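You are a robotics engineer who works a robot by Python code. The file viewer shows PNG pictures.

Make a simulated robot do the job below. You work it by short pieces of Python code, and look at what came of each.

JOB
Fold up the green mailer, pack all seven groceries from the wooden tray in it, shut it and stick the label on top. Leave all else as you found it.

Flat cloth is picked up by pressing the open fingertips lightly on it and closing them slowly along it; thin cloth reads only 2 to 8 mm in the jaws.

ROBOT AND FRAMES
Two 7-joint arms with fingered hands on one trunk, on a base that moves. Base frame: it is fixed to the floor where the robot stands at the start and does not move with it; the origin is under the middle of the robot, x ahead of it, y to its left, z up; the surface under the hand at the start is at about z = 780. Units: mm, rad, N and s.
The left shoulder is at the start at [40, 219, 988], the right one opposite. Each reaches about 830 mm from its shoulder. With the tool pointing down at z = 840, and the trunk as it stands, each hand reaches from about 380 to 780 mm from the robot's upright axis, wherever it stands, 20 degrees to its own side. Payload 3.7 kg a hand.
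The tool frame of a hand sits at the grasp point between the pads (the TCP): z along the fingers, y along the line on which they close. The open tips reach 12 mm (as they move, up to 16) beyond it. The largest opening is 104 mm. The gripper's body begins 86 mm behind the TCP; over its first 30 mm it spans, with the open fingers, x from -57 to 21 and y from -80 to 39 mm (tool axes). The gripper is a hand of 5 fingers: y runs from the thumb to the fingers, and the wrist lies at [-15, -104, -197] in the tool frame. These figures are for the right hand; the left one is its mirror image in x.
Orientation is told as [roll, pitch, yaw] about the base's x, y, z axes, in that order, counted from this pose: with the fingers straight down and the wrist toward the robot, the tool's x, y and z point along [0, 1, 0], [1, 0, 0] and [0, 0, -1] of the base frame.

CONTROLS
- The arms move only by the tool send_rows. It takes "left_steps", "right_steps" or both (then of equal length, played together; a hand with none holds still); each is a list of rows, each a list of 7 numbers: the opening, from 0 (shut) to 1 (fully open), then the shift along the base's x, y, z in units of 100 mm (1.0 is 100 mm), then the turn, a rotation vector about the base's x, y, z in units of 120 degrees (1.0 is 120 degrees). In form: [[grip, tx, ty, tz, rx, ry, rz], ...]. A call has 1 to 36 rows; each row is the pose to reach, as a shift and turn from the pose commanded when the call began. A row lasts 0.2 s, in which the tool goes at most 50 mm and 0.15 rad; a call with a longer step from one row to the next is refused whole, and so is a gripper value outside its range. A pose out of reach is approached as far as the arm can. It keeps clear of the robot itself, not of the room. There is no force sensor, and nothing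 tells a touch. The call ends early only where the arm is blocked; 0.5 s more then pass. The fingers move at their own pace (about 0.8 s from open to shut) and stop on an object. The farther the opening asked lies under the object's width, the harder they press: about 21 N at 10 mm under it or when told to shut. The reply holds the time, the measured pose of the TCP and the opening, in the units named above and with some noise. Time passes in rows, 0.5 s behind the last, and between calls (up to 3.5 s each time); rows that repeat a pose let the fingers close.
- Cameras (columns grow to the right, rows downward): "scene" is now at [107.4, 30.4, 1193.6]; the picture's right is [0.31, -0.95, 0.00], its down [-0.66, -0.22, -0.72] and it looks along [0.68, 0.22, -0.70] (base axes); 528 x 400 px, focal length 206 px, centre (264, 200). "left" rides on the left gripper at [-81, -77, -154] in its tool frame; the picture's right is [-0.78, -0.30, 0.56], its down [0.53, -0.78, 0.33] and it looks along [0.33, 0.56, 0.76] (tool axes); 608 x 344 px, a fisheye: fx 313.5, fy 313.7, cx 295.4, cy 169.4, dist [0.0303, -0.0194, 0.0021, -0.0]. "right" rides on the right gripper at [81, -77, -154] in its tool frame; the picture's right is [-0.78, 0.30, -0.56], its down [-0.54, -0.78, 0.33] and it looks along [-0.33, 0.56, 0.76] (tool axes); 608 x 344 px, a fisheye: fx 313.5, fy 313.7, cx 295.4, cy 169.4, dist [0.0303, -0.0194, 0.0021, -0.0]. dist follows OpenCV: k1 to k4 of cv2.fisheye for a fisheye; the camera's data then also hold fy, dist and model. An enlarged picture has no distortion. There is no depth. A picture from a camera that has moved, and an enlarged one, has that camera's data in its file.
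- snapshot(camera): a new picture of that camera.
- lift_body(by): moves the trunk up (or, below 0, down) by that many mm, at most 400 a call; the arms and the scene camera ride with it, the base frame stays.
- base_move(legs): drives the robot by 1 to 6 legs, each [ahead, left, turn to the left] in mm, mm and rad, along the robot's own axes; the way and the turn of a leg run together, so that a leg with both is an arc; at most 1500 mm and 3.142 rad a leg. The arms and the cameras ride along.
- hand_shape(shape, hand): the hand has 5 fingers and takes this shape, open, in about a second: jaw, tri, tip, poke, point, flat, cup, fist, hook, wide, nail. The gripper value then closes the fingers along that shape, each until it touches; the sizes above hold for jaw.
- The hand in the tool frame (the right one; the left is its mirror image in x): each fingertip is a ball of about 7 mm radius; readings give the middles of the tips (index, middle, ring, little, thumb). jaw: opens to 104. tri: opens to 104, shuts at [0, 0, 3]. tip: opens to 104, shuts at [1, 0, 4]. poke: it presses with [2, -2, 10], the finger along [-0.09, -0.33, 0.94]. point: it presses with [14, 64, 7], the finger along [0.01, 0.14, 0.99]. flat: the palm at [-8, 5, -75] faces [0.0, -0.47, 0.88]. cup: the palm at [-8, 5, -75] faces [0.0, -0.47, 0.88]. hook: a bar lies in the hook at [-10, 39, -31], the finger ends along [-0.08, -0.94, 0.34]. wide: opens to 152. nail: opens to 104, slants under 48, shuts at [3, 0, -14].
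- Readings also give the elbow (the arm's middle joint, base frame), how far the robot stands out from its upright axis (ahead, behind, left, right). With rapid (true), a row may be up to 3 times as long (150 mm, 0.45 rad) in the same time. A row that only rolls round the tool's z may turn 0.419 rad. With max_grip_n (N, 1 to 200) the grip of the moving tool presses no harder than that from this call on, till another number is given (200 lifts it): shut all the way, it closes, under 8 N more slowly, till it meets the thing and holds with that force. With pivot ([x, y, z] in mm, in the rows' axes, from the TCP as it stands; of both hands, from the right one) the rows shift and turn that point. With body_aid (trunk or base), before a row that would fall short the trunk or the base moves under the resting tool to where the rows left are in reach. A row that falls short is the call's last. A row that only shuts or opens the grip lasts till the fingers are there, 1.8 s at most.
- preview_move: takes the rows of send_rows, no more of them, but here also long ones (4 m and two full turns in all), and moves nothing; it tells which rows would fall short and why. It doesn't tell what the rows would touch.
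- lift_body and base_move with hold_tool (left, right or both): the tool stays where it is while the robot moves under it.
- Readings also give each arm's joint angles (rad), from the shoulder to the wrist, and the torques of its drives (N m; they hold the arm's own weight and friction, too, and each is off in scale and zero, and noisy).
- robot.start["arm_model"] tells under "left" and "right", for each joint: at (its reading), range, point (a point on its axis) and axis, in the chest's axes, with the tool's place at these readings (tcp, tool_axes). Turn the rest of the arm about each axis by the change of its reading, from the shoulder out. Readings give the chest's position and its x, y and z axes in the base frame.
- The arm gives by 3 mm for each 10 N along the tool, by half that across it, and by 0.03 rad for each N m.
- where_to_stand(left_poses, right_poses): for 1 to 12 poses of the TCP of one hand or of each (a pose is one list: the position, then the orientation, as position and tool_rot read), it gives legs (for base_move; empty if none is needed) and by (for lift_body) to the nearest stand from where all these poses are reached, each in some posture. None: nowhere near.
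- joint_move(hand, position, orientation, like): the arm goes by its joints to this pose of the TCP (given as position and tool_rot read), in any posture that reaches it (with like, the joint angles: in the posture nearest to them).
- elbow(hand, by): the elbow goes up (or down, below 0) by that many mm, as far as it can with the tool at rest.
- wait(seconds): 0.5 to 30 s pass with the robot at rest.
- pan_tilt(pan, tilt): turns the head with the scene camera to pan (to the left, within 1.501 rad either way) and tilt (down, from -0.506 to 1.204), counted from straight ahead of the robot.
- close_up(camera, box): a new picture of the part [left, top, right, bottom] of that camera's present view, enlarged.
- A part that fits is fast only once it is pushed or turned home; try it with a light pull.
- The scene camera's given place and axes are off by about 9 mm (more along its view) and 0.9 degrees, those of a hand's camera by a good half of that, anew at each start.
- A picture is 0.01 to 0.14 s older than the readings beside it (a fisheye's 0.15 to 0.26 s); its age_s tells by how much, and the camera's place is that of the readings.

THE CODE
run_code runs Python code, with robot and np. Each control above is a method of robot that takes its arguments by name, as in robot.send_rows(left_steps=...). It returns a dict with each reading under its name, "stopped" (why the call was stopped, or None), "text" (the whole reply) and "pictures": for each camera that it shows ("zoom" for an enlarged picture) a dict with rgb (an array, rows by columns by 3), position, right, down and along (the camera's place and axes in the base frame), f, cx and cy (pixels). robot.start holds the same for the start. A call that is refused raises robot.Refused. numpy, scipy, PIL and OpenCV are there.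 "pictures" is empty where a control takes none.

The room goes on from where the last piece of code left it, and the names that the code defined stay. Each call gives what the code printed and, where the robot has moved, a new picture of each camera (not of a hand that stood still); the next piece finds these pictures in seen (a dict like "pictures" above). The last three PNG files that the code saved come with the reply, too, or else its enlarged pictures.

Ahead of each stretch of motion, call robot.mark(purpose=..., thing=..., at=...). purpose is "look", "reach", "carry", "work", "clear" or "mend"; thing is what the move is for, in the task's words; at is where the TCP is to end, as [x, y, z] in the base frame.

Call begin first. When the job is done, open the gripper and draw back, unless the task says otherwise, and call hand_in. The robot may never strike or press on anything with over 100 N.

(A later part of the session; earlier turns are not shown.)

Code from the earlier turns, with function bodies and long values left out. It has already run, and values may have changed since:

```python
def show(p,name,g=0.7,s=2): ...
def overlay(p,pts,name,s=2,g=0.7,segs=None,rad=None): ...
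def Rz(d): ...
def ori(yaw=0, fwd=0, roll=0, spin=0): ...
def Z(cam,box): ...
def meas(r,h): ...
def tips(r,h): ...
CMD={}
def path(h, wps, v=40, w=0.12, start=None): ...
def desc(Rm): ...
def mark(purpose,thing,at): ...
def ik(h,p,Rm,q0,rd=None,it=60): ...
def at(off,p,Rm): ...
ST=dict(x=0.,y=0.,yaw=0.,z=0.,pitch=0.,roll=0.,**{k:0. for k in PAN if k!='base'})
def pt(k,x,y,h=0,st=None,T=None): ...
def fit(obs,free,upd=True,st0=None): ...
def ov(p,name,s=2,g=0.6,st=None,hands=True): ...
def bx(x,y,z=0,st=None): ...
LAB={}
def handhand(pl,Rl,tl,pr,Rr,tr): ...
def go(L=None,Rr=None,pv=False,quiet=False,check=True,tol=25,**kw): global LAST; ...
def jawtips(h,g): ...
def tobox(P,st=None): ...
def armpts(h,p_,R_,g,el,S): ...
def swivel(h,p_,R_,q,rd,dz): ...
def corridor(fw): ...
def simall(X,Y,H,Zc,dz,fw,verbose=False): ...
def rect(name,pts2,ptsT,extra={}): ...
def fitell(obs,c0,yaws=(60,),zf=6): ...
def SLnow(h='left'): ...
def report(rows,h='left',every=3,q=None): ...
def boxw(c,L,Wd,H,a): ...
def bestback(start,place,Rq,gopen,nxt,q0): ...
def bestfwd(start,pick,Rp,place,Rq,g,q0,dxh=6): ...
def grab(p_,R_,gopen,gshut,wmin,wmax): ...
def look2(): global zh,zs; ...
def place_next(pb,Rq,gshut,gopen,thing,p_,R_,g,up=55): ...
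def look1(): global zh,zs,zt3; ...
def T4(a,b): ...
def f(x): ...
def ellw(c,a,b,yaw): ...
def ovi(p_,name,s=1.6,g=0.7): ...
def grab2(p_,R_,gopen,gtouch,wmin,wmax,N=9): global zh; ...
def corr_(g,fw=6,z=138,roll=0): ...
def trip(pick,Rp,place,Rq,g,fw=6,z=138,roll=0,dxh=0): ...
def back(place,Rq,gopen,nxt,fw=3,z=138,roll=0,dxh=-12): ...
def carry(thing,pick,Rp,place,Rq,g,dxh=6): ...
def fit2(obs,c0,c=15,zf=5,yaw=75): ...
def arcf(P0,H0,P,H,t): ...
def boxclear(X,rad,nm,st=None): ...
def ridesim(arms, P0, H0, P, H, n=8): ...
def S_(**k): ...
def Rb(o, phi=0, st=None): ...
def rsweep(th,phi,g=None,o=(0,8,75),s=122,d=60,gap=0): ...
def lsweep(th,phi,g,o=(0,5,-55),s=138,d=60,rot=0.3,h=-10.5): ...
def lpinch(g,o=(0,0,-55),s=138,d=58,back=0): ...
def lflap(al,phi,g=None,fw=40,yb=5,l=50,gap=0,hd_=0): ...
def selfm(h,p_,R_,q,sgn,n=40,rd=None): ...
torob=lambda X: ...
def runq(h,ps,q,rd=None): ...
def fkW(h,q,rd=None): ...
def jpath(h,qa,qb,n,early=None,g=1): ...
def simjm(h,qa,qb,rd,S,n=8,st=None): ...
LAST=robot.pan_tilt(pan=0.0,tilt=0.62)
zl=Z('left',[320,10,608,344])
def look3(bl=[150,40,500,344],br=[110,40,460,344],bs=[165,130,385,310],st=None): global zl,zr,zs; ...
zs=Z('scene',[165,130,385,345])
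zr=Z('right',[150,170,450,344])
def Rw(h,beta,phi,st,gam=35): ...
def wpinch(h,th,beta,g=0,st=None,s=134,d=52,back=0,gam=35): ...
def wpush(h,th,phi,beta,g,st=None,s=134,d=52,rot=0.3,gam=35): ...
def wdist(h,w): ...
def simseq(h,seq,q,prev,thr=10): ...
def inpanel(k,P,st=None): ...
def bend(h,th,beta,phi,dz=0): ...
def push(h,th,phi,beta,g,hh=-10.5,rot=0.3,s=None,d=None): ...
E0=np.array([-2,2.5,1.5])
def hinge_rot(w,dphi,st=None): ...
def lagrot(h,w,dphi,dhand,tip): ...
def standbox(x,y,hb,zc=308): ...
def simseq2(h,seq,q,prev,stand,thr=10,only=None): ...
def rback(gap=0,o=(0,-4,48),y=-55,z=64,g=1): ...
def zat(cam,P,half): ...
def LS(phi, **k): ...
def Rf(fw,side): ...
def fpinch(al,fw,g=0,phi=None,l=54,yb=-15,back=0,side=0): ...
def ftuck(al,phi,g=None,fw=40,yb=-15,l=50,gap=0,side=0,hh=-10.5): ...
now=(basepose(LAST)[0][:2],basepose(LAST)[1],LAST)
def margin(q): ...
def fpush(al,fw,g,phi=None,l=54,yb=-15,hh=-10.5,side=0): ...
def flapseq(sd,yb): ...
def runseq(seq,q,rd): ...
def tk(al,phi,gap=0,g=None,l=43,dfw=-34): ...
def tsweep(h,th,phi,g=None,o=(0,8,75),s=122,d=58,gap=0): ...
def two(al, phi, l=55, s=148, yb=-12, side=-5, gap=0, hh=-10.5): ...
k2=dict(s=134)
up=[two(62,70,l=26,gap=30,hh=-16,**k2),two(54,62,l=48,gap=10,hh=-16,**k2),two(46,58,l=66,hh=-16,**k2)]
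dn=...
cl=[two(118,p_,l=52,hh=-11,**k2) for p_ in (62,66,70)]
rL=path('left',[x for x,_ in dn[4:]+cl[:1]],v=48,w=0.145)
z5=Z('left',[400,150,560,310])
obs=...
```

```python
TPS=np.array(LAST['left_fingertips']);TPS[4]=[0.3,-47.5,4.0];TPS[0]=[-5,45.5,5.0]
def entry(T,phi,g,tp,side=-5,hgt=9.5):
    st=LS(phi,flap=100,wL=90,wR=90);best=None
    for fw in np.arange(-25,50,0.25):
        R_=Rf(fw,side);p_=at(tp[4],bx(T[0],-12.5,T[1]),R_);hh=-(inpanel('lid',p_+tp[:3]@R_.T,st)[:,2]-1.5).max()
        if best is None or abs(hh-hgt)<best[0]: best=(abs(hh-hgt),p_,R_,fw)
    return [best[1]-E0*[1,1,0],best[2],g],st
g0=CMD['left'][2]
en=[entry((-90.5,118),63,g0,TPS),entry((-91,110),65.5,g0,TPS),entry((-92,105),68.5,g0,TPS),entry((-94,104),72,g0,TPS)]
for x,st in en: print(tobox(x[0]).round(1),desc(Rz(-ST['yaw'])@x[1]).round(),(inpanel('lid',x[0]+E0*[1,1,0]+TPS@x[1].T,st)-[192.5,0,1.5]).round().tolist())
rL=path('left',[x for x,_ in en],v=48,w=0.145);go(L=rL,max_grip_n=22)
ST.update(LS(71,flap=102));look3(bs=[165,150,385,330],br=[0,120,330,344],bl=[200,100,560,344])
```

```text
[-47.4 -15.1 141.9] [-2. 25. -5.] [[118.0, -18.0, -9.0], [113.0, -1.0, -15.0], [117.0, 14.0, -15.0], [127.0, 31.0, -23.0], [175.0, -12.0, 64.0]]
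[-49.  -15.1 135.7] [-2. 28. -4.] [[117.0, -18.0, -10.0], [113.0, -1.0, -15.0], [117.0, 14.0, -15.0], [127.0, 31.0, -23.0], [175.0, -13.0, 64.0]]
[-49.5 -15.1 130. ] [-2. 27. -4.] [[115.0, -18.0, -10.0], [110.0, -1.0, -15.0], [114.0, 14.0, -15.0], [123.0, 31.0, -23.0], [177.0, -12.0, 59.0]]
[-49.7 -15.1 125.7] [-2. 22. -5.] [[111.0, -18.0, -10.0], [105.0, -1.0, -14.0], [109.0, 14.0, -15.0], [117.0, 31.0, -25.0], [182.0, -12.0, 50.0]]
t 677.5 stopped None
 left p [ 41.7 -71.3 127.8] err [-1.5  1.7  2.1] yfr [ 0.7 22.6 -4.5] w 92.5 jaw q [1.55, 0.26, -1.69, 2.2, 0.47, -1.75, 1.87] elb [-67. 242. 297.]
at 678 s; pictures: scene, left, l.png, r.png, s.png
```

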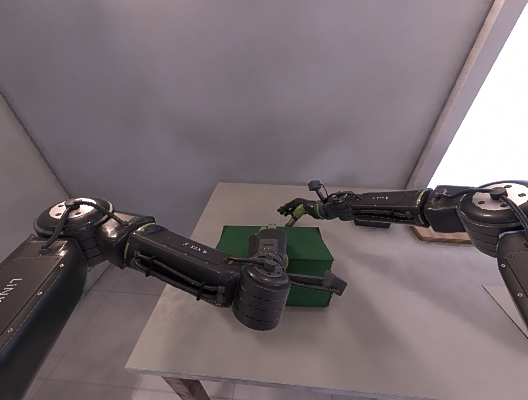

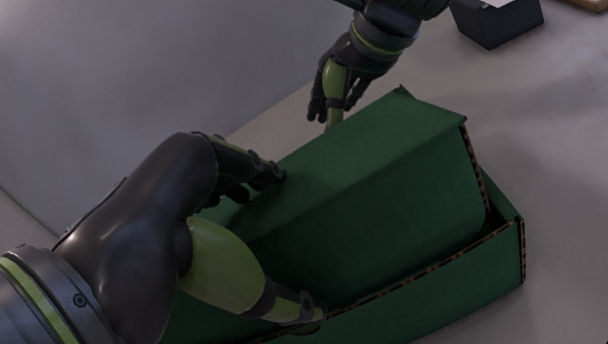

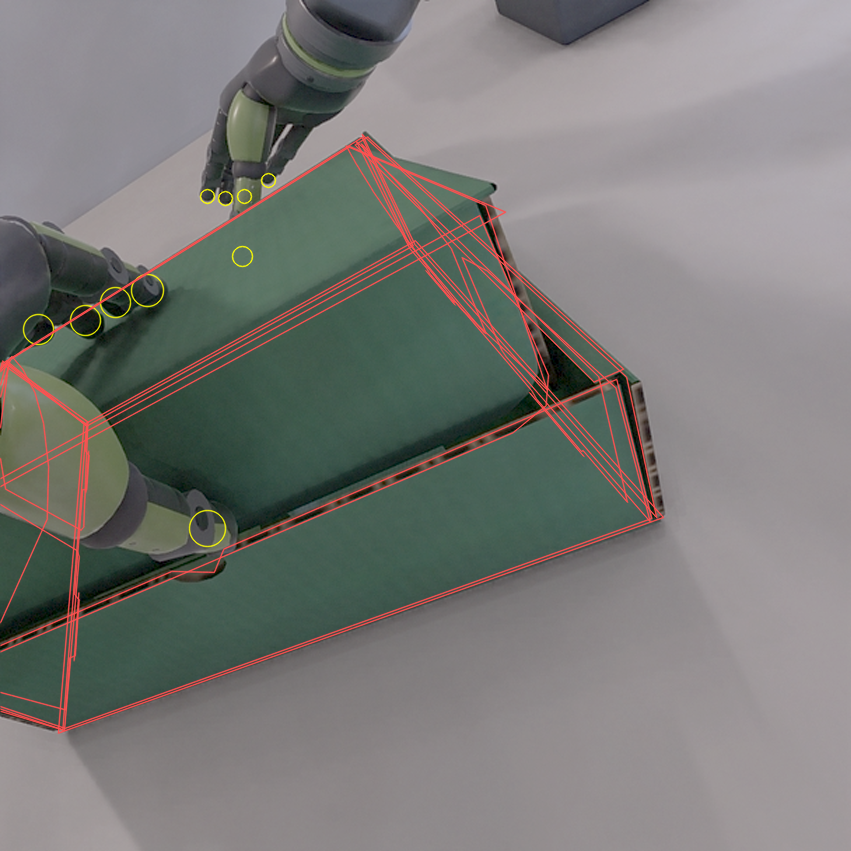

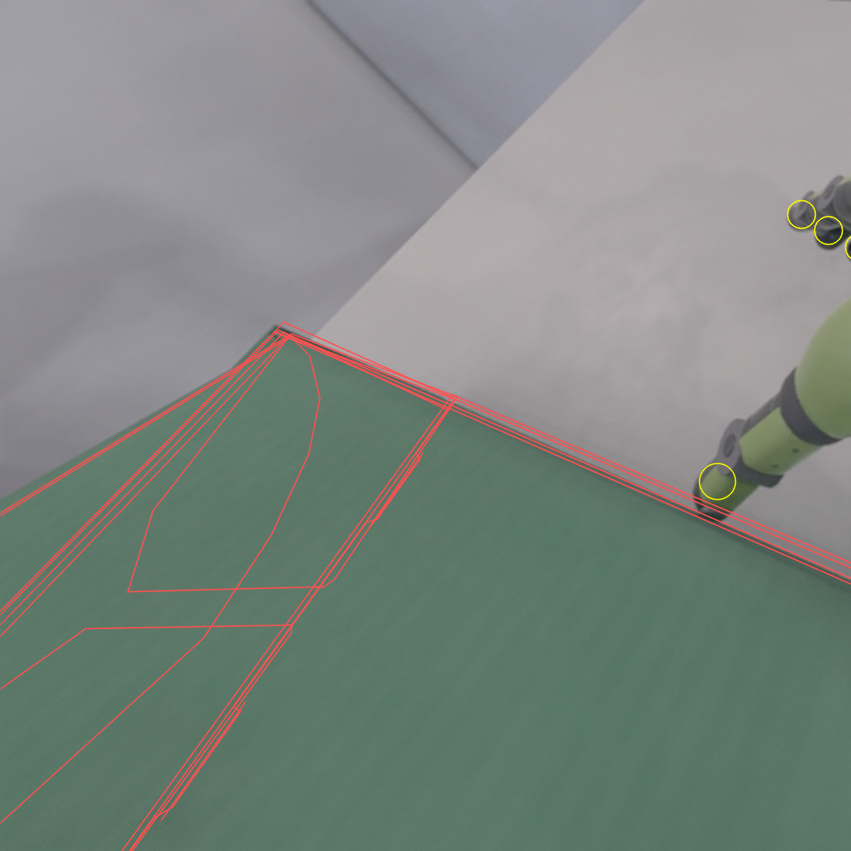

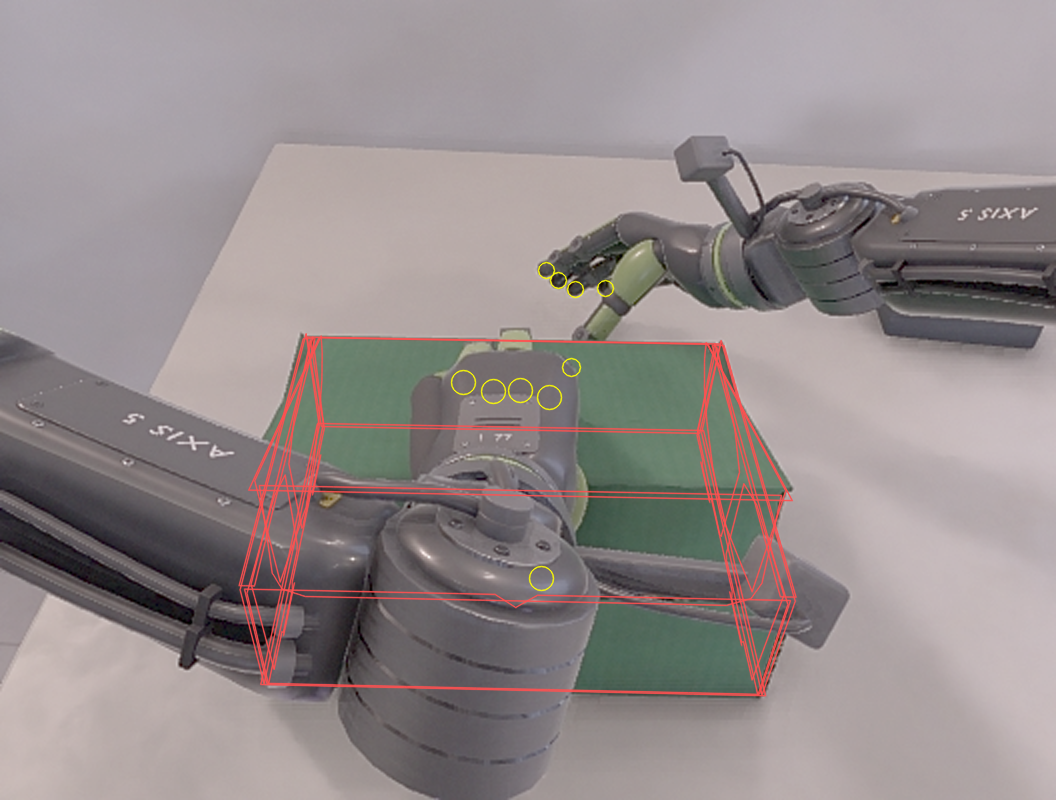

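```python
def lidpress(phi,fw,g,tp=None,s=112,yb=-18,side=-2,hgt=9.5):
    st=LS(phi,flap=95,wL=90,wR=90);tp=jawtips('left',g) if tp is None else tp;R_=Rf(fw,side)
    p_=at(tp[0],pt('lid',192.5+s,yb,-1.5-hgt,st),R_);return [p_-E0*[1,1,0],R_,g],st
fin=[entry((-96,106),76,g0,TPS),entry((-100,108),79,g0,TPS),lidpress(83,2,0.92),lidpress(87,-1,1),lidpress(91,-3,1),lidpress(93,-4,1)]
for x,st in fin: tp=TPS if x[2]<0.7 else jawtips('left',x[2]);print(tobox(x[0]).round(1),desc(Rz(-ST['yaw'])@x[1]).round(),tobox(x[0]+E0*[1,1,0]+tp@x[1].T).round().tolist())
rL=path('left',[x for x,_ in fin],v=48,w=0.145);mark('work','lid',rL[-1][0]);go(L=rL,max_grip_n=22)
ST.update(LS(89,flap=90));look3(bs=[165,150,385,330],br=[0,120,330,344],bl=[200,100,560,344]);print(tobox(tips(LAST,'left')).round(1).tolist())
```

```text
[-49.4 -15.1 122.6] [-1. 16. -5.] [[-6.0, -18.0, 130.0], [1.0, -1.0, 132.0], [-3.0, 14.0, 134.0], [-6.0, 31.0, 147.0], [-96.0, -12.0, 106.0]]
[-52.3 -15.1 121. ] [-1. 11. -5.] [[-9.0, -18.0, 125.0], [-2.0, -1.0, 126.0], [-5.0, 14.0, 129.0], [-7.0, 31.0, 141.0], [-100.0, -12.0, 108.0]]
[-67.7 -15.1 119.6] [-0.  2. -2.] [[-16.0, -18.0, 118.0], [-14.0, -2.0, 117.0], [-15.0, 15.0, 121.0], [-17.0, 30.0, 139.0], [-125.0, -12.0, 115.0]]
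[-73.  -15.2 114.7] [ 0. -1. -2.] [[-17.0, -18.0, 111.0], [-16.0, -2.0, 109.0], [-16.0, 15.0, 114.0], [-17.0, 30.0, 132.0], [-134.0, -12.0, 113.0]]
[-73.7 -15.2 108.9] [ 0. -3. -2.] [[-18.0, -18.0, 103.0], [-16.0, -2.0, 101.0], [-17.0, 15.0, 106.0], [-17.0, 30.0, 124.0], [-135.0, -12.0, 110.0]]
[-73.7 -15.2 106. ] [ 0. -4. -2.] [[-18.0, -18.0, 99.0], [-17.0, -2.0, 97.0], [-17.0, 15.0, 102.0], [-17.0, 30.0, 120.0], [-135.0, -12.0, 108.0]]
t 679.5 stopped None
 left p [ 17.3 -71.8 107.7] err [-1.9  2.6  1.7] yfr [ 2.7 -3.7 -2. ] w 98.1 jaw q [1.51, 0.27, -1.51, 2.02, 0.95, -1.68, 1.68] elb [-65. 239. 294.]
[[-18.7, -18.2, 101.1], [-15.6, -2.0, 99.3], [-15.9, 15.3, 103.0], [-17.1, 30.6, 121.7], [-134.2, -12.4, 109.7]]
at 681 s; pictures: scene, left, l.png, r.png, s.png
```

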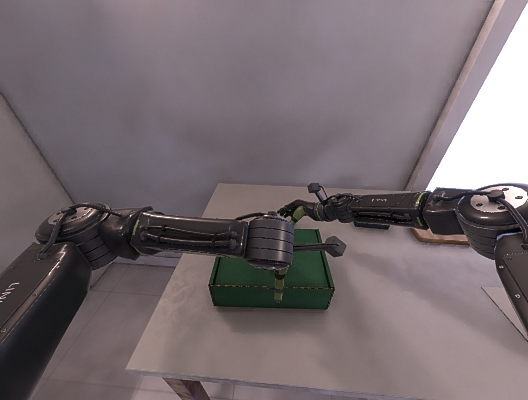

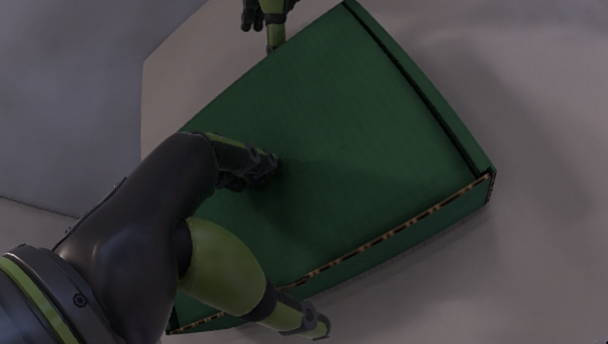

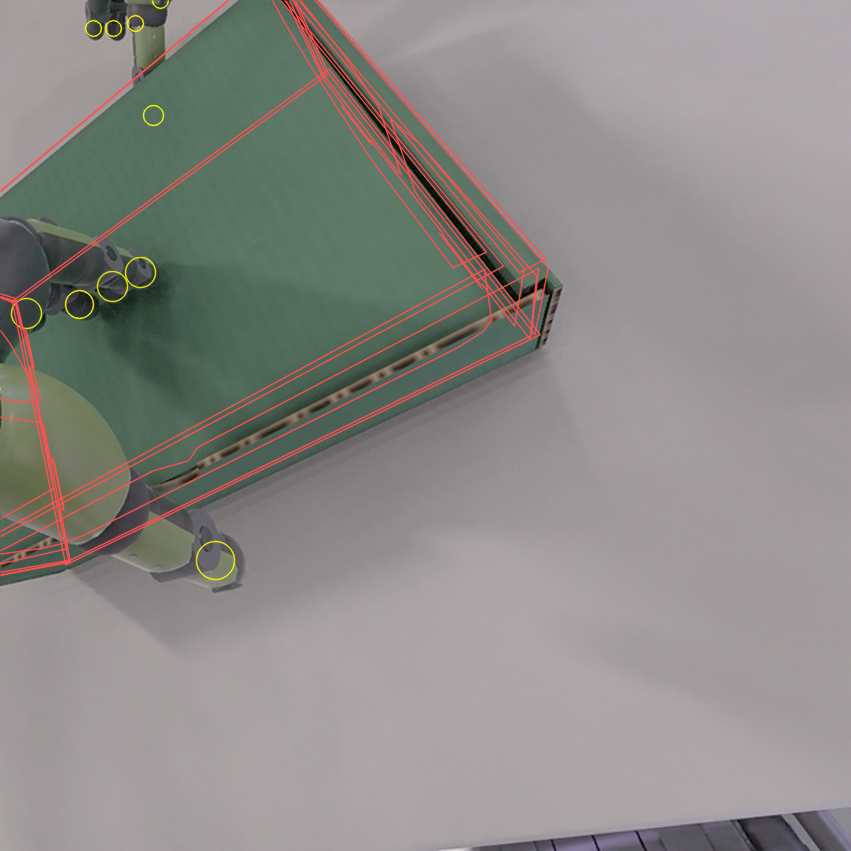

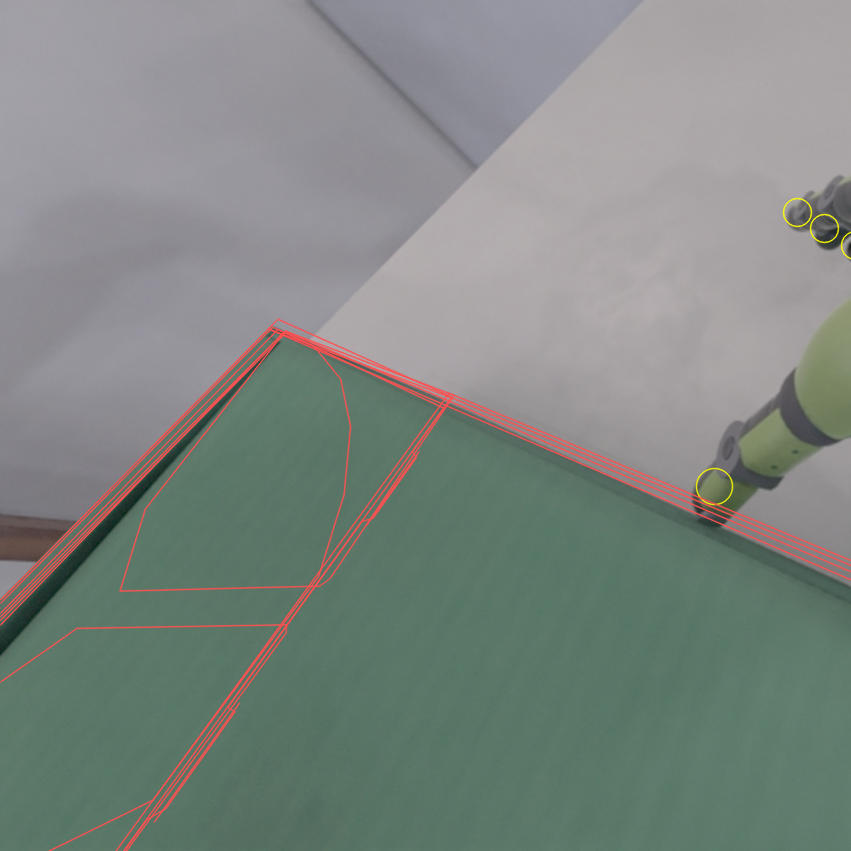

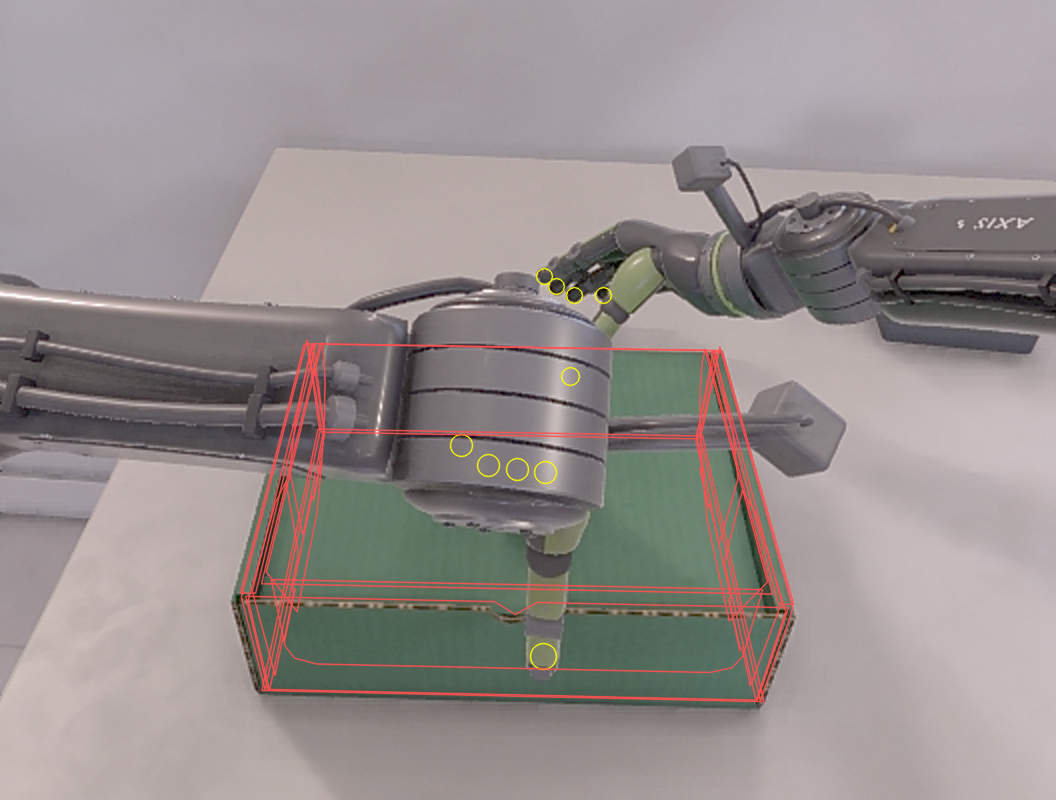

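```python
z6=Z('scene',[340,180,410,240]);overlay(z6,np.array(list(LAB.values())) if isinstance(LAB,dict) else np.array(LAB),'s.png',g=0.8);print(LAB)
ST.update(LS(93,flap=88));obs=[(zs,2,{'FLc':(259,692),'FRc':(760,705),'FWl':(240,602),'FWr':(788,613),'notchL':(492,607)}),(zl,1.4,{'FRc':(540,347),'FWr':(546,291)})];fit(obs,['x','y','yaw']);Yb=Rz(ST['yaw'])
for hd_ in (0,20):
    Rl=ori(-3.7+hd_,60,0);pl=np.array([294,-417.3,74.]);pre=pl-Rl[:,2]*[1,1,0]*55+[0,0,10]
    Rp_=Rb((hd_,52,0))
    seq=[([CMD['right'][0]+Yb@[14,-12,35],CMD['right'][1],1],ST),([bx(170,-130,150),Rb((4,8,38)),0.8],ST),([np.array([200,-330,170.]),ori(10+hd_/2,42,12),0.45],ST),([pre,Rl,0.32],ST),([pl,Rl,0.32],ST),([pl+[-60,0,60],Rl,0],ST),([bx(-20,-170,185),Rp_,0],ST),([bx(-45,0,170),Rp_,0],ST),([bx(-45,0,110),Rp_,0],ST)]
    simseq2('right',seq,LAST['right_joint angles'],CMD['right'],now,thr=25);print()
```

```text
{'FL': array([ 283. , -378.5,   73.5]), 'FR': array([ 277.7, -454.3,   74. ]), 'BL': array([ 398.1, -386.1,   73.9]), 'BR': array([ 393.5, -462.6,   73.4]), 'barL': array([ 311.1, -368.4,   73.1]), 'barR': array([ 303.7, -468.7,   72.6]), 'botL': array([ 317.1, -359.8,    1.9]), 'botR': array([ 309.4, -477.5,    1.2])}
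{'x': 88.5, 'y': -55.0, 'yaw': 2.7} res {'FLc': 3.6, 'FRc': 1.5, 'FWl': 1.4, 'FWr': 3.5, 'notchL': 0.2}
90 88 [184. -55.  93.] 1 D 545 wr [ 577. -236.  225.] [ 1.8  0.4 -2.4  1.1  0.1  0.4  2.9] 0.0 [-143. -318.  357.] 231 ['B:th10=21', 'lid:th10=22']
90 88 [ 170. -130.  150.] 0.8 D 491 wr [ 526. -283.  283.] [ 2.   0.6 -2.5  1.4  0.   0.1  2.9] 0.0 [-187. -371.  422.] 229 []
90 88 [  99. -280.  170.] 0.45 D 364 wr [ 370. -354.  242.] [ 2.2  1.2 -2.5  2.  -0.3 -0.6  2.3] 0.032 [-314. -499.  370.] 173 []
90 88 [ 141. -366.   84.] 0.32 D 443 wr [ 393. -374.   92.] [ 1.6  1.  -2.4  1.7 -0.7 -1.2  2.6] 0.0 [-250. -468.  306.] 131 []
90 88 [ 188. -371.   74.] 0.32 D 489 wr [ 440. -381.   82.] [ 1.6  0.9 -2.4  1.4 -0.7 -1.1  2.7] 0.0 [-221. -442.  295.] 131 []
90 88 [ 129. -369.  134.] 0 D 411 wr [ 380. -376.  142.] [ 1.8  1.1 -2.4  1.8 -0.7 -1.1  2.5] 0.0 [-281. -488.  328.] 137 []
90 88 [ -20. -170.  185.] 0 D 220 wr [ 240. -199.  224.] [ 1.8  0.9 -2.3  2.5 -0.3 -1.7  2. ] 0.099 [-231. -448.  354.] 172 []
90 88 [-45.  -0. 170.] 0 D 283 wr [220. -28. 209.] [ 1.1  0.3 -1.6  2.3 -0.5 -2.   1.4] 0.074 [-165. -288.  169.] 235 []
90 88 [-45.  -0. 110.] 0 D 310 wr [220. -28. 149.] [ 1.   0.4 -1.7  2.2 -0.6 -1.9  1.5] 0.0 [-182. -297.  145.] 226 ['F:th6=19', 'lid:f0_8=16', 'lid:f1_8=16', 'lid:f2_8=19', 'lid:th10=5', 'flap:th7=21']

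90 88 [184. -55.  93.] 1 D 545 wr [ 577. -236.  225.] [ 1.8  0.4 -2.4  1.1  0.1  0.4  2.9] 0.0 [-143. -318.  357.] 231 ['B:th10=21', 'lid:th10=22']
90 88 [ 170. -130.  150.] 0.8 D 491 wr [ 526. -283.  283.] [ 2.   0.6 -2.5  1.4  0.   0.1  2.9] 0.0 [-187. -371.  422.] 229 []
90 88 [  99. -280.  170.] 0.45 D 388 wr [ 383. -389.  242.] [ 2.1  1.3 -2.4  1.9 -0.6 -0.3  2.5] 0.0 [-328. -507.  353.] 147 []
90 88 [ 142. -383.   84.] 0.32 D 490 wr [ 402. -468.   92.] [ 1.3  1.2 -1.9  1.4 -1.5 -0.8  3. ] 0.12 [-303. -496.  266.] 71 []
90 88 [ 188. -371.   74.] 0.32 D 525 wr [ 448. -458.   82.] [ 1.2  1.  -1.8  1.2 -1.6 -0.7  3. ] 0.199 [-266. -471.  246.] 82 []
90 88 [ 129. -369.  134.] 0 D 452 wr [ 388. -453.  142.] [ 1.2  1.3 -1.7  1.6 -1.5 -0.6  2.9] 0.112 [-336. -511.  274.] 83 []
90 88 [ -20. -170.  185.] 0 D 240 wr [ 256. -273.  224.] [ 1.3  1.4 -1.7  2.5 -0.5 -0.8  1.8] 0.0 [-348. -516.  288.] 206 []
90 88 [-45.  -0. 170.] 0 D 251 wr [ 236. -103.  209.] [ 1.3  0.6 -1.7  2.4 -0.4 -1.5  1.6] 0.047 [-180. -375.  225.] 162 []
90 88 [-45.  -0. 110.] 0 D 281 wr [ 236. -103.  149.] [ 1.1  0.6 -1.8  2.3 -0.6 -1.5  1.7] 0.0 [-193. -374.  194.] 160 ['F:th6=18', 'lid:f0_8=16', 'lid:f1_8=16', 'lid:f2_8=19', 'lid:th10=5', 'flap:th7=21']
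at 683 s; pictures: s.png
```

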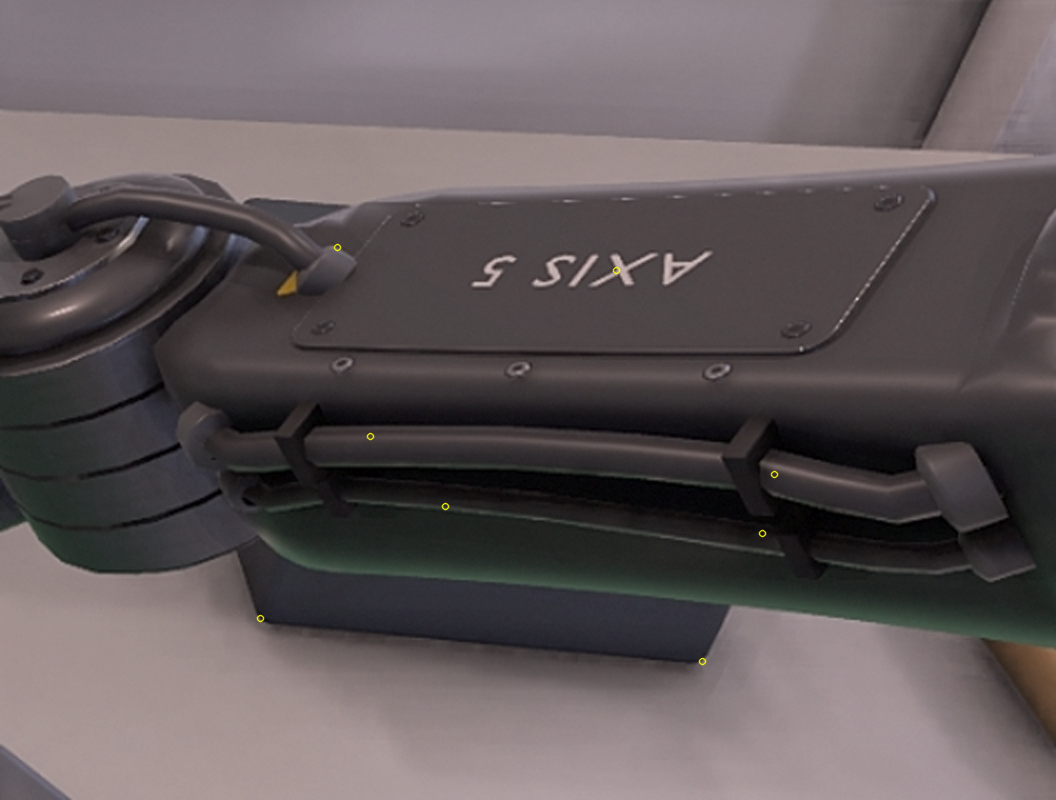

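```python
HD=8
Rl=ori(-3.7+HD,59,0);pl=np.array([294,-417.3,74.]);pre=pl-Rl[:,2]*[1,1,0]*50+[0,0,6]
rR=path('right',[(CMD['right'][0]+Yb@[14,-12,35],CMD['right'][1],1),(bx(175,-135,150),Rb((4,8,38)),0.8),(np.array([232,-325,168.]),ori(12,40,13),0.45),(pre+[-6,10,35],ori(-3.7+HD,55,2),0.34),(pre-E0*[1,1,0],Rl,0.32,2)],v=44,w=0.135)
q=LAST['right_joint angles'];wl=CMD['left']
def dispclear(X,rad,nm):
    c=np.array([313,-418.6,0]);Q=(X-c)@Rz(-3.7);d=np.linalg.norm(np.stack([np.maximum(np.maximum(-Q[:,0]-8,Q[:,0]-135),0),np.maximum(np.abs(Q[:,1])-60,0),np.maximum(Q[:,2]-75,0)],1),axis=1)-rad;i=d.argmin();return round(d[i]),nm[i]
for x in rR:
    q,e,el=ik('right',x[0],x[1],q);A=armpts('right',*x,el,SLnow('right'));print(x[0].round(),q.round(1),round(e,3),boxclear(*A),dispclear(*A),handhand(wl[0],wl[1],jawtips('left',1),x[0],x[1],jawtips('right',x[2]))[0],round((A[0][:,2]-A[1])[:-16].min()))
go(Rr=rR+path('right',[(pl,Rl,0.32)],start=rR[-1]),pv=True);
```

```text
[ 274. -101.   93.] [ 1.8  0.4 -2.4  1.1  0.1  0.3  2.9] 0.0 (21, 'B:th10') (153, 'palm') 125 62
[ 273. -128.  112.] [ 1.9  0.5 -2.4  1.2  0.1  0.3  2.9] 0.0 (25, 'B:th10') (141, 'palm') 133 85
[ 271. -155.  131.] [ 2.   0.5 -2.5  1.3  0.   0.2  2.9] 0.0 (35, 'B:th10') (134, 'palm') 145 108
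[ 270. -182.  150.] [ 2.1  0.6 -2.5  1.4  0.   0.1  2.9] 0.0 (48, 'lid:th10') (135, 'palm') 160 131
[ 263. -206.  153.] [ 2.1  0.7 -2.5  1.5 -0.   0.   2.9] 0.017 (47, 'RO:th10') (125, 'f3_7') 158 134
[ 257. -229.  156.] [ 2.1  0.7 -2.5  1.6 -0.  -0.1  2.7] 0.03 (54, 'RO:th10') (113, 'f3_8') 142 133
[ 251. -253.  159.] [ 2.1  0.8 -2.5  1.7 -0.  -0.2  2.6] 0.001 (69, 'RO:th10') (105, 'f3_8') 129 134
[ 245. -277.  162.] [ 2.1  0.9 -2.5  1.8 -0.1 -0.3  2.5] 0.0 (88, 'RO:th10') (104, 'f3_8') 121 135
[ 238. -301.  165.] [ 2.1  1.  -2.5  1.8 -0.2 -0.4  2.5] 0.0 (110, 'RO:th10') (104, 'f2_8') 118 136
[ 232. -325.  168.] [ 2.1  1.1 -2.5  1.9 -0.3 -0.5  2.4] 0.0 (132, 'RO:th10') (109, 'f2_8') 120 139
[ 236. -354.  150.] [ 2.   1.1 -2.4  1.8 -0.5 -0.6  2.5] 0.0 (138, 'RO:cam') (94, 'f2_8') 139 120
[ 241. -382.  133.] [ 1.9  1.2 -2.4  1.8 -0.7 -0.7  2.5] 0.0 (124, 'RO:cam') (79, 'f1_8') 166 102
[ 245. -411.  115.] [ 1.8  1.2 -2.4  1.7 -0.8 -0.8  2.6] 0.0 (120, 'RO:cam') (63, 'f1_8') 199 85
[ 249. -417.   98.] [ 1.7  1.1 -2.4  1.6 -0.9 -0.9  2.7] 0.0 (120, 'RO:cam') (48, 'f1_8') 219 67
[ 253. -423.   80.] [ 1.6  1.1 -2.4  1.6 -1.  -1.   2.7] 0.0 (124, 'RO:cam') (34, 'f1_8') 240 48
17 rows every row is in reach
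at 685 s; pictures: scene
```

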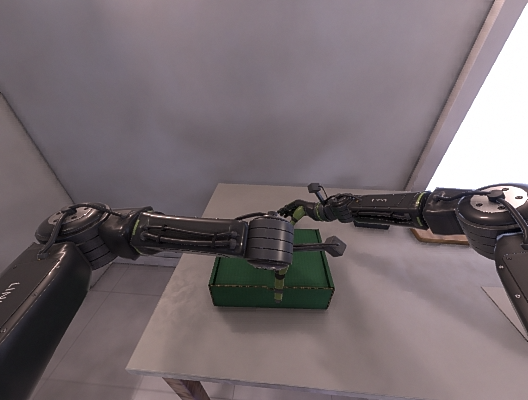

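```python
mark('reach','label',pl)
go(L=path('left',[(CMD['left'][0]+[0,0,4],None,1,4)]),Rr=rR,max_grip_n=20)
def lookL():
    global zr,zs,zl
    LS_=[(LAB[a],LAB[b]) for a,b in (('FL','FR'),('FR','BR'),('BR','BL'),('BL','FL'),('barL','barR'))]
    zr=Z('right',[130,90,400,344]);overlay(zr,tips(LAST,'right'),'r.png',s=1.5,g=0.8,segs=LS_,rad=7)
    zs=Z('scene',[325,180,415,260]);overlay(zs,tips(LAST,'right'),'s.png',s=1.6,g=0.8,segs=LS_,rad=7)
lookL();zl=Z('left',[300,0,560,260]);show(zl,'l.png',g=0.5,s=1.4);print(tobox(tips(LAST,'left')).round(1).tolist())
```

```text
t 688.3 stopped None
 left p [ 17.3 -71.7 109.2] err [-1.9  2.7 -0.8] yfr [ 2.9 -3.9 -1.9] w 97.8 jaw q [1.51, 0.27, -1.5, 2.02, 0.96, -1.69, 1.67] elb [-67. 243. 291.]
 right p [ 248.7 -419.2   79.4] err [-4.5  3.8 -0.6] yfr [ 4.4 59.2 -0.2] w 36.3 jaw q [1.37, 1.15, -2.04, 1.59, -1.04, -0.88, 2.63] elb [-184. -558.  273.]
[[-15.1, -18.6, 102.4], [-13.1, -2.5, 100.9], [-12.6, 15.0, 104.3], [-13.8, 30.3, 123.0], [-130.5, -13.8, 111.4]]
at 690 s; pictures: scene, right, r.png, s.png, l.png
```

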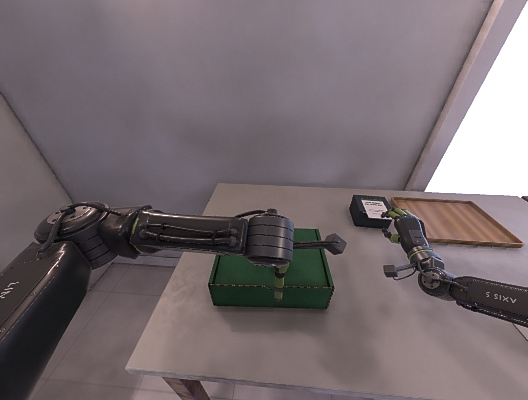

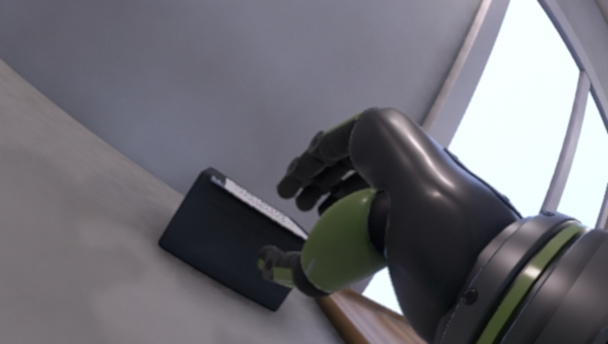

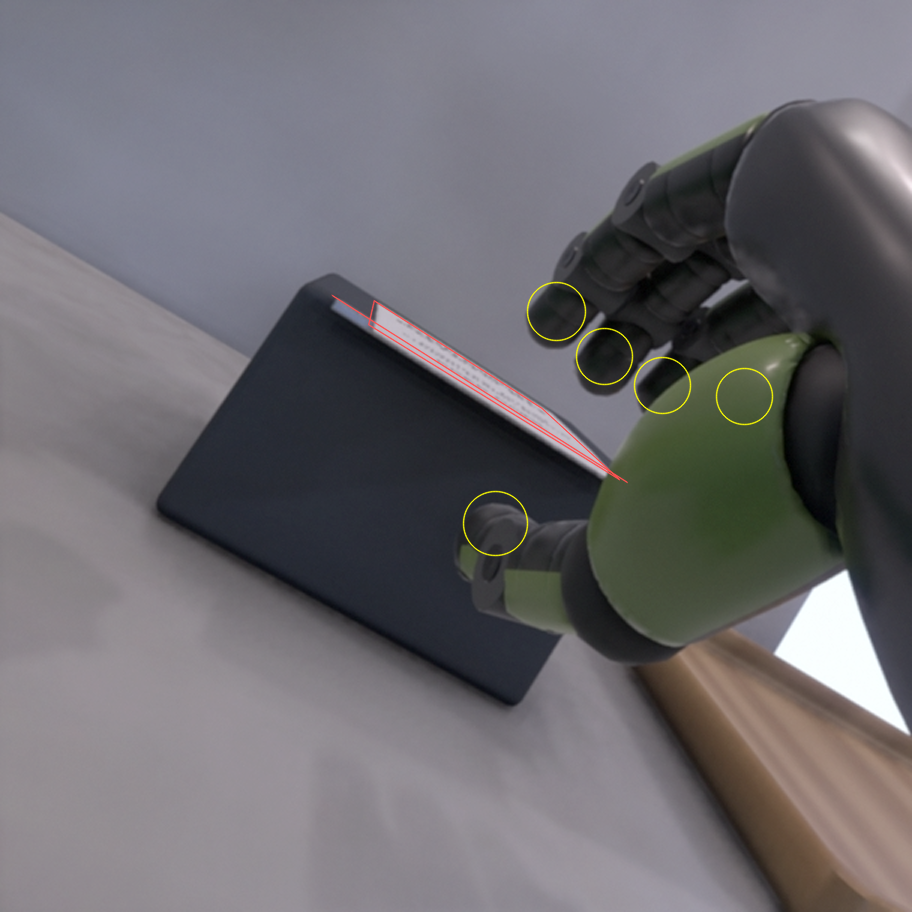

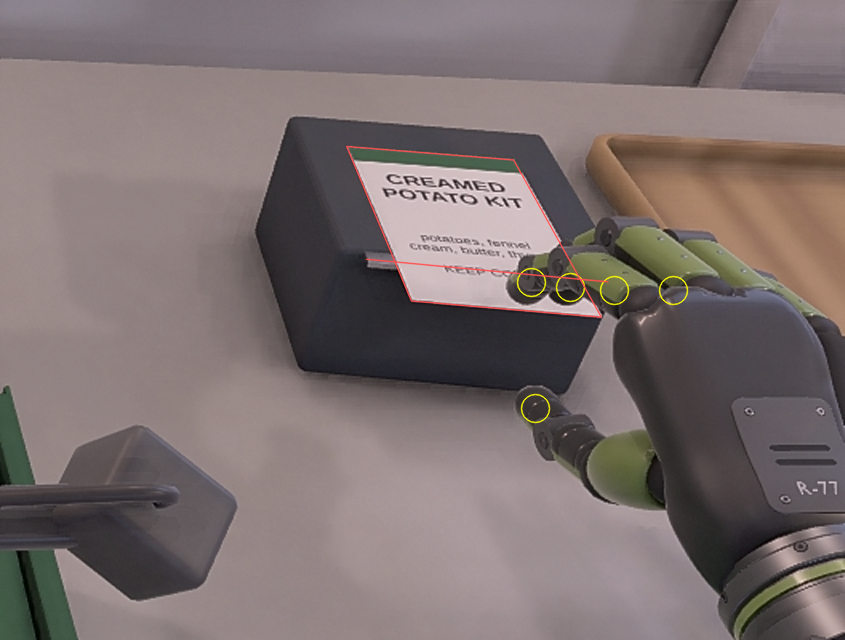

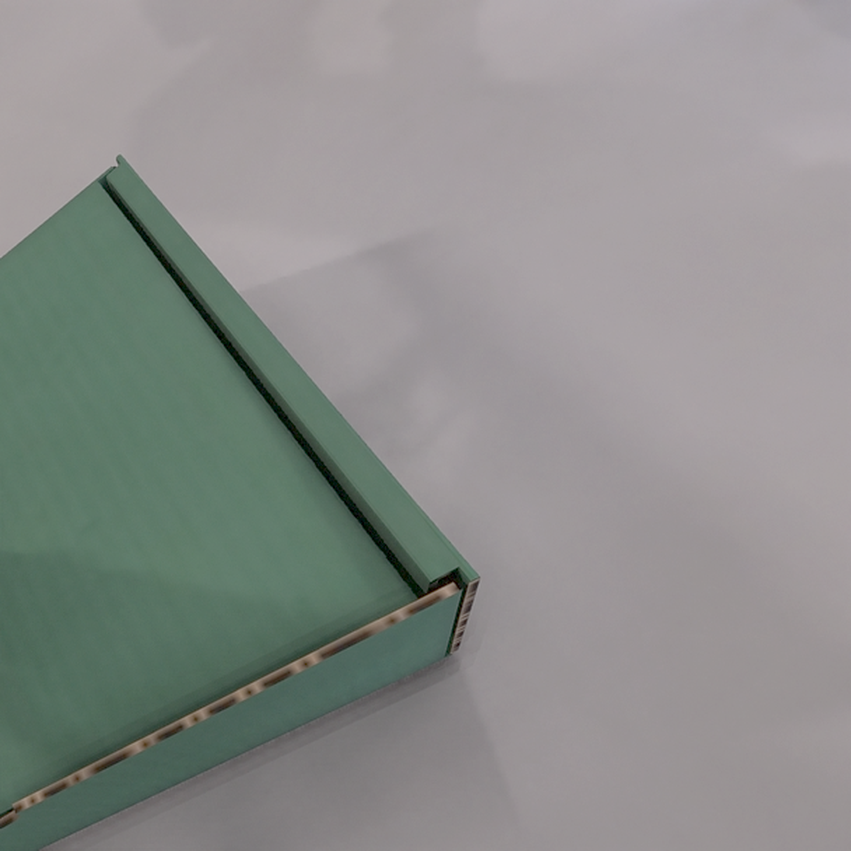

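```python
import inspect
print(CMD, pl, LAB)
lookL()
```

```text
{'left': [array([ 19.2, -74.4, 110. ]), array([[-0.1,  1. , -0.1],
       [ 1. ,  0.1, -0. ],
       [-0. , -0.1, -1. ]]), 1.0], 'right': [array([ 253.3, -423. ,   80. ]), array([[-0.1,  0.5,  0.9],
       [ 1. ,  0. ,  0.1],
       [ 0. ,  0.9, -0.5]]), 0.32]} [ 294.  -417.3   74. ] {'FL': array([ 283. , -378.5,   73.5]), 'FR': array([ 277.7, -454.3,   74. ]), 'BL': array([ 398.1, -386.1,   73.9]), 'BR': array([ 393.5, -462.6,   73.4]), 'barL': array([ 311.1, -368.4,   73.1]), 'barR': array([ 303.7, -468.7,   72.6]), 'botL': array([ 317.1, -359.8,    1.9]), 'botR': array([ 309.4, -477.5,    1.2])}
at 692 s; pictures: r.png, s.png
```

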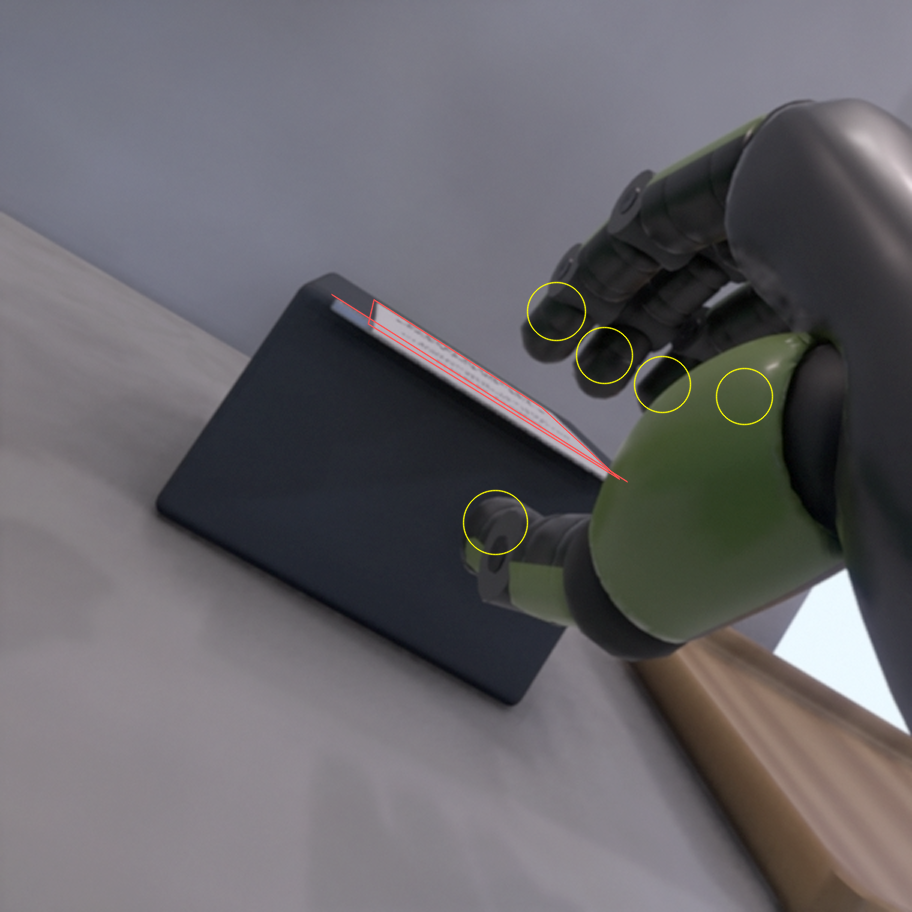

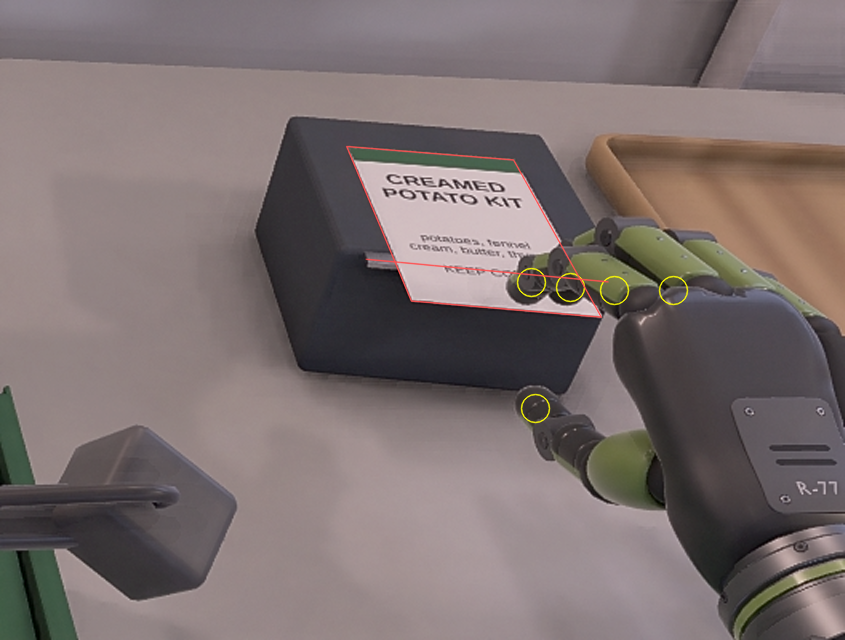

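```python
pl=np.array([292.5,-417.3,75.3])
err=meas(LAST,'right')[0]-CMD['right'][0];print(err)
mark('reach','label',pl)
r=go(Rr=path('right',[(pl-err,Rl,0.26)],v=14))
print(tips(r,'right').round(1))
lookL()
```

```text
[-4.5  3.8 -0.6]
t 693.8 stopped None
 right p [ 292.8 -419.2   74.7] err [-4.2  1.9 -1.2] yfr [ 4.4 59.  -0.1] w 26.8 jaw q [1.35, 1.03, -2.02, 1.38, -1.05, -0.83, 2.73] elb [-147. -534.  264.]
[[ 305.9 -412.9   90.4]
 [ 307.2 -428.6   89.2]
 [ 305.6 -445.    93.5]
 [ 297.4 -460.6  100.1]
 [ 284.2 -419.9   55.3]]
at 694 s; pictures: scene, right, r.png, s.png
```

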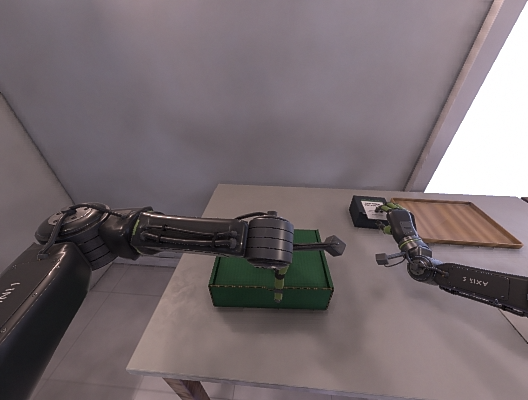

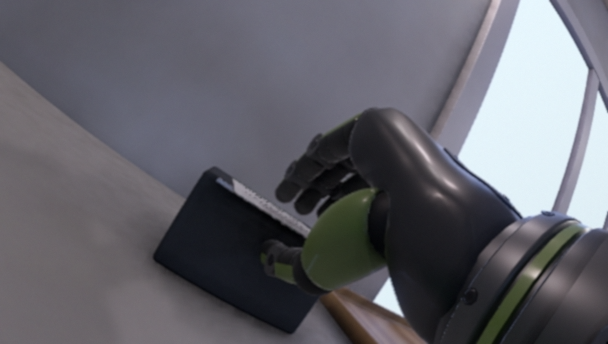

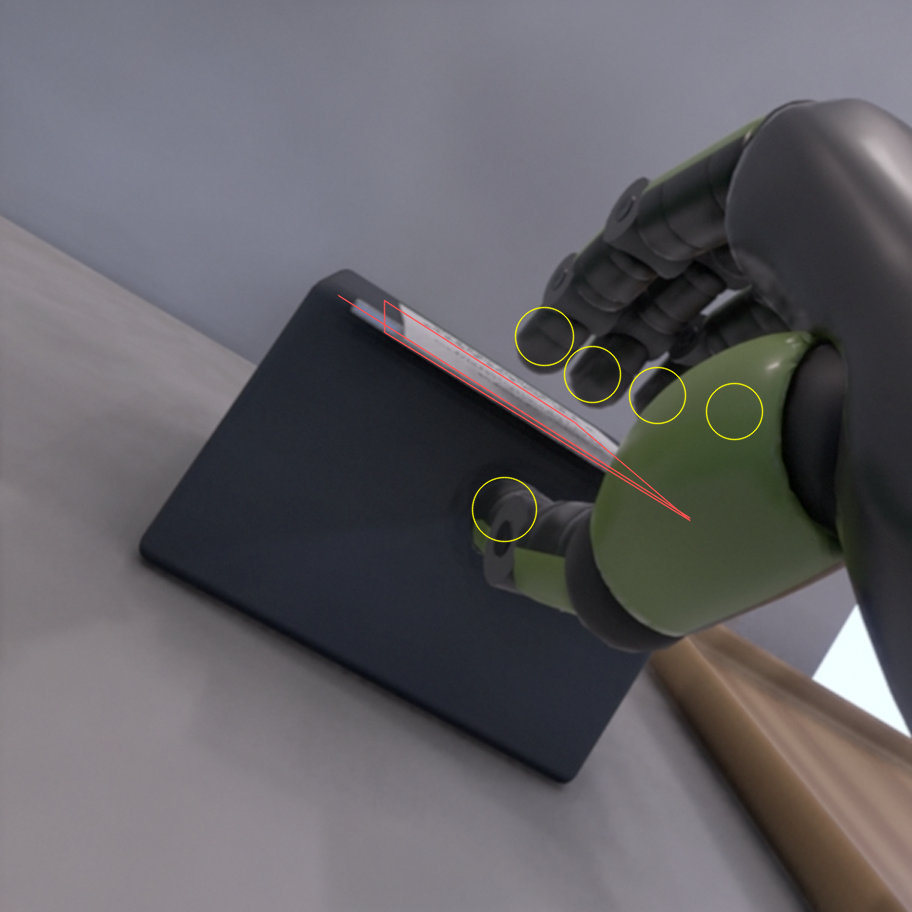

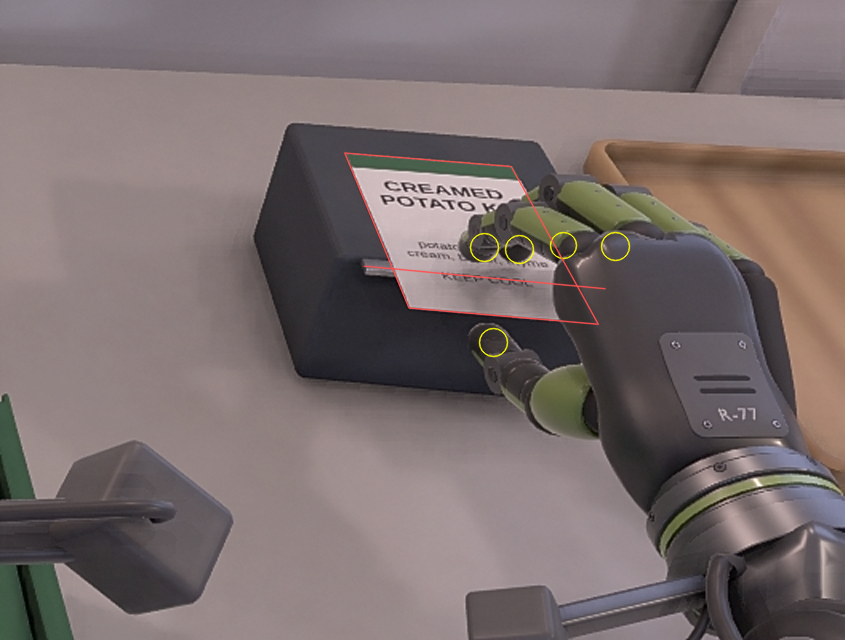

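```python
r=go(Rr=path('right',[(CMD['right'][0]+[1,0.5,0],None,0.12),(None,None,0.0),(None,None,0.0),(None,None,0.0)]),max_grip_n=15)
print(tips(r,'right').round(1), np.array(r['right_fingertips']).round(1))
lookL()
```

```text
t 698.6 stopped None
 right p [ 294.8 -417.4   78.5] err [-3.2  3.2  2.6] yfr [ 4.6 59.4 -0.3] w 4.3 jaw q [1.35, 1.02, -2.01, 1.38, -1.05, -0.83, 2.73] elb [-149. -530.  267.]
[[ 302.2 -411.5   83.1]
 [ 302.1 -428.    84.1]
 [ 301.3 -444.5   83.2]
 [ 290.5 -460.5   89.8]
 [ 292.4 -417.    73.6]] [[  5.3   8.    4.4]
 [-11.2   8.    2.7]
 [-27.6   6.1   1.4]
 [-42.7   5.6 -12.3]
 [  0.6  -5.4   0.4]]
at 699 s; pictures: scene, right, r.png, s.png
```

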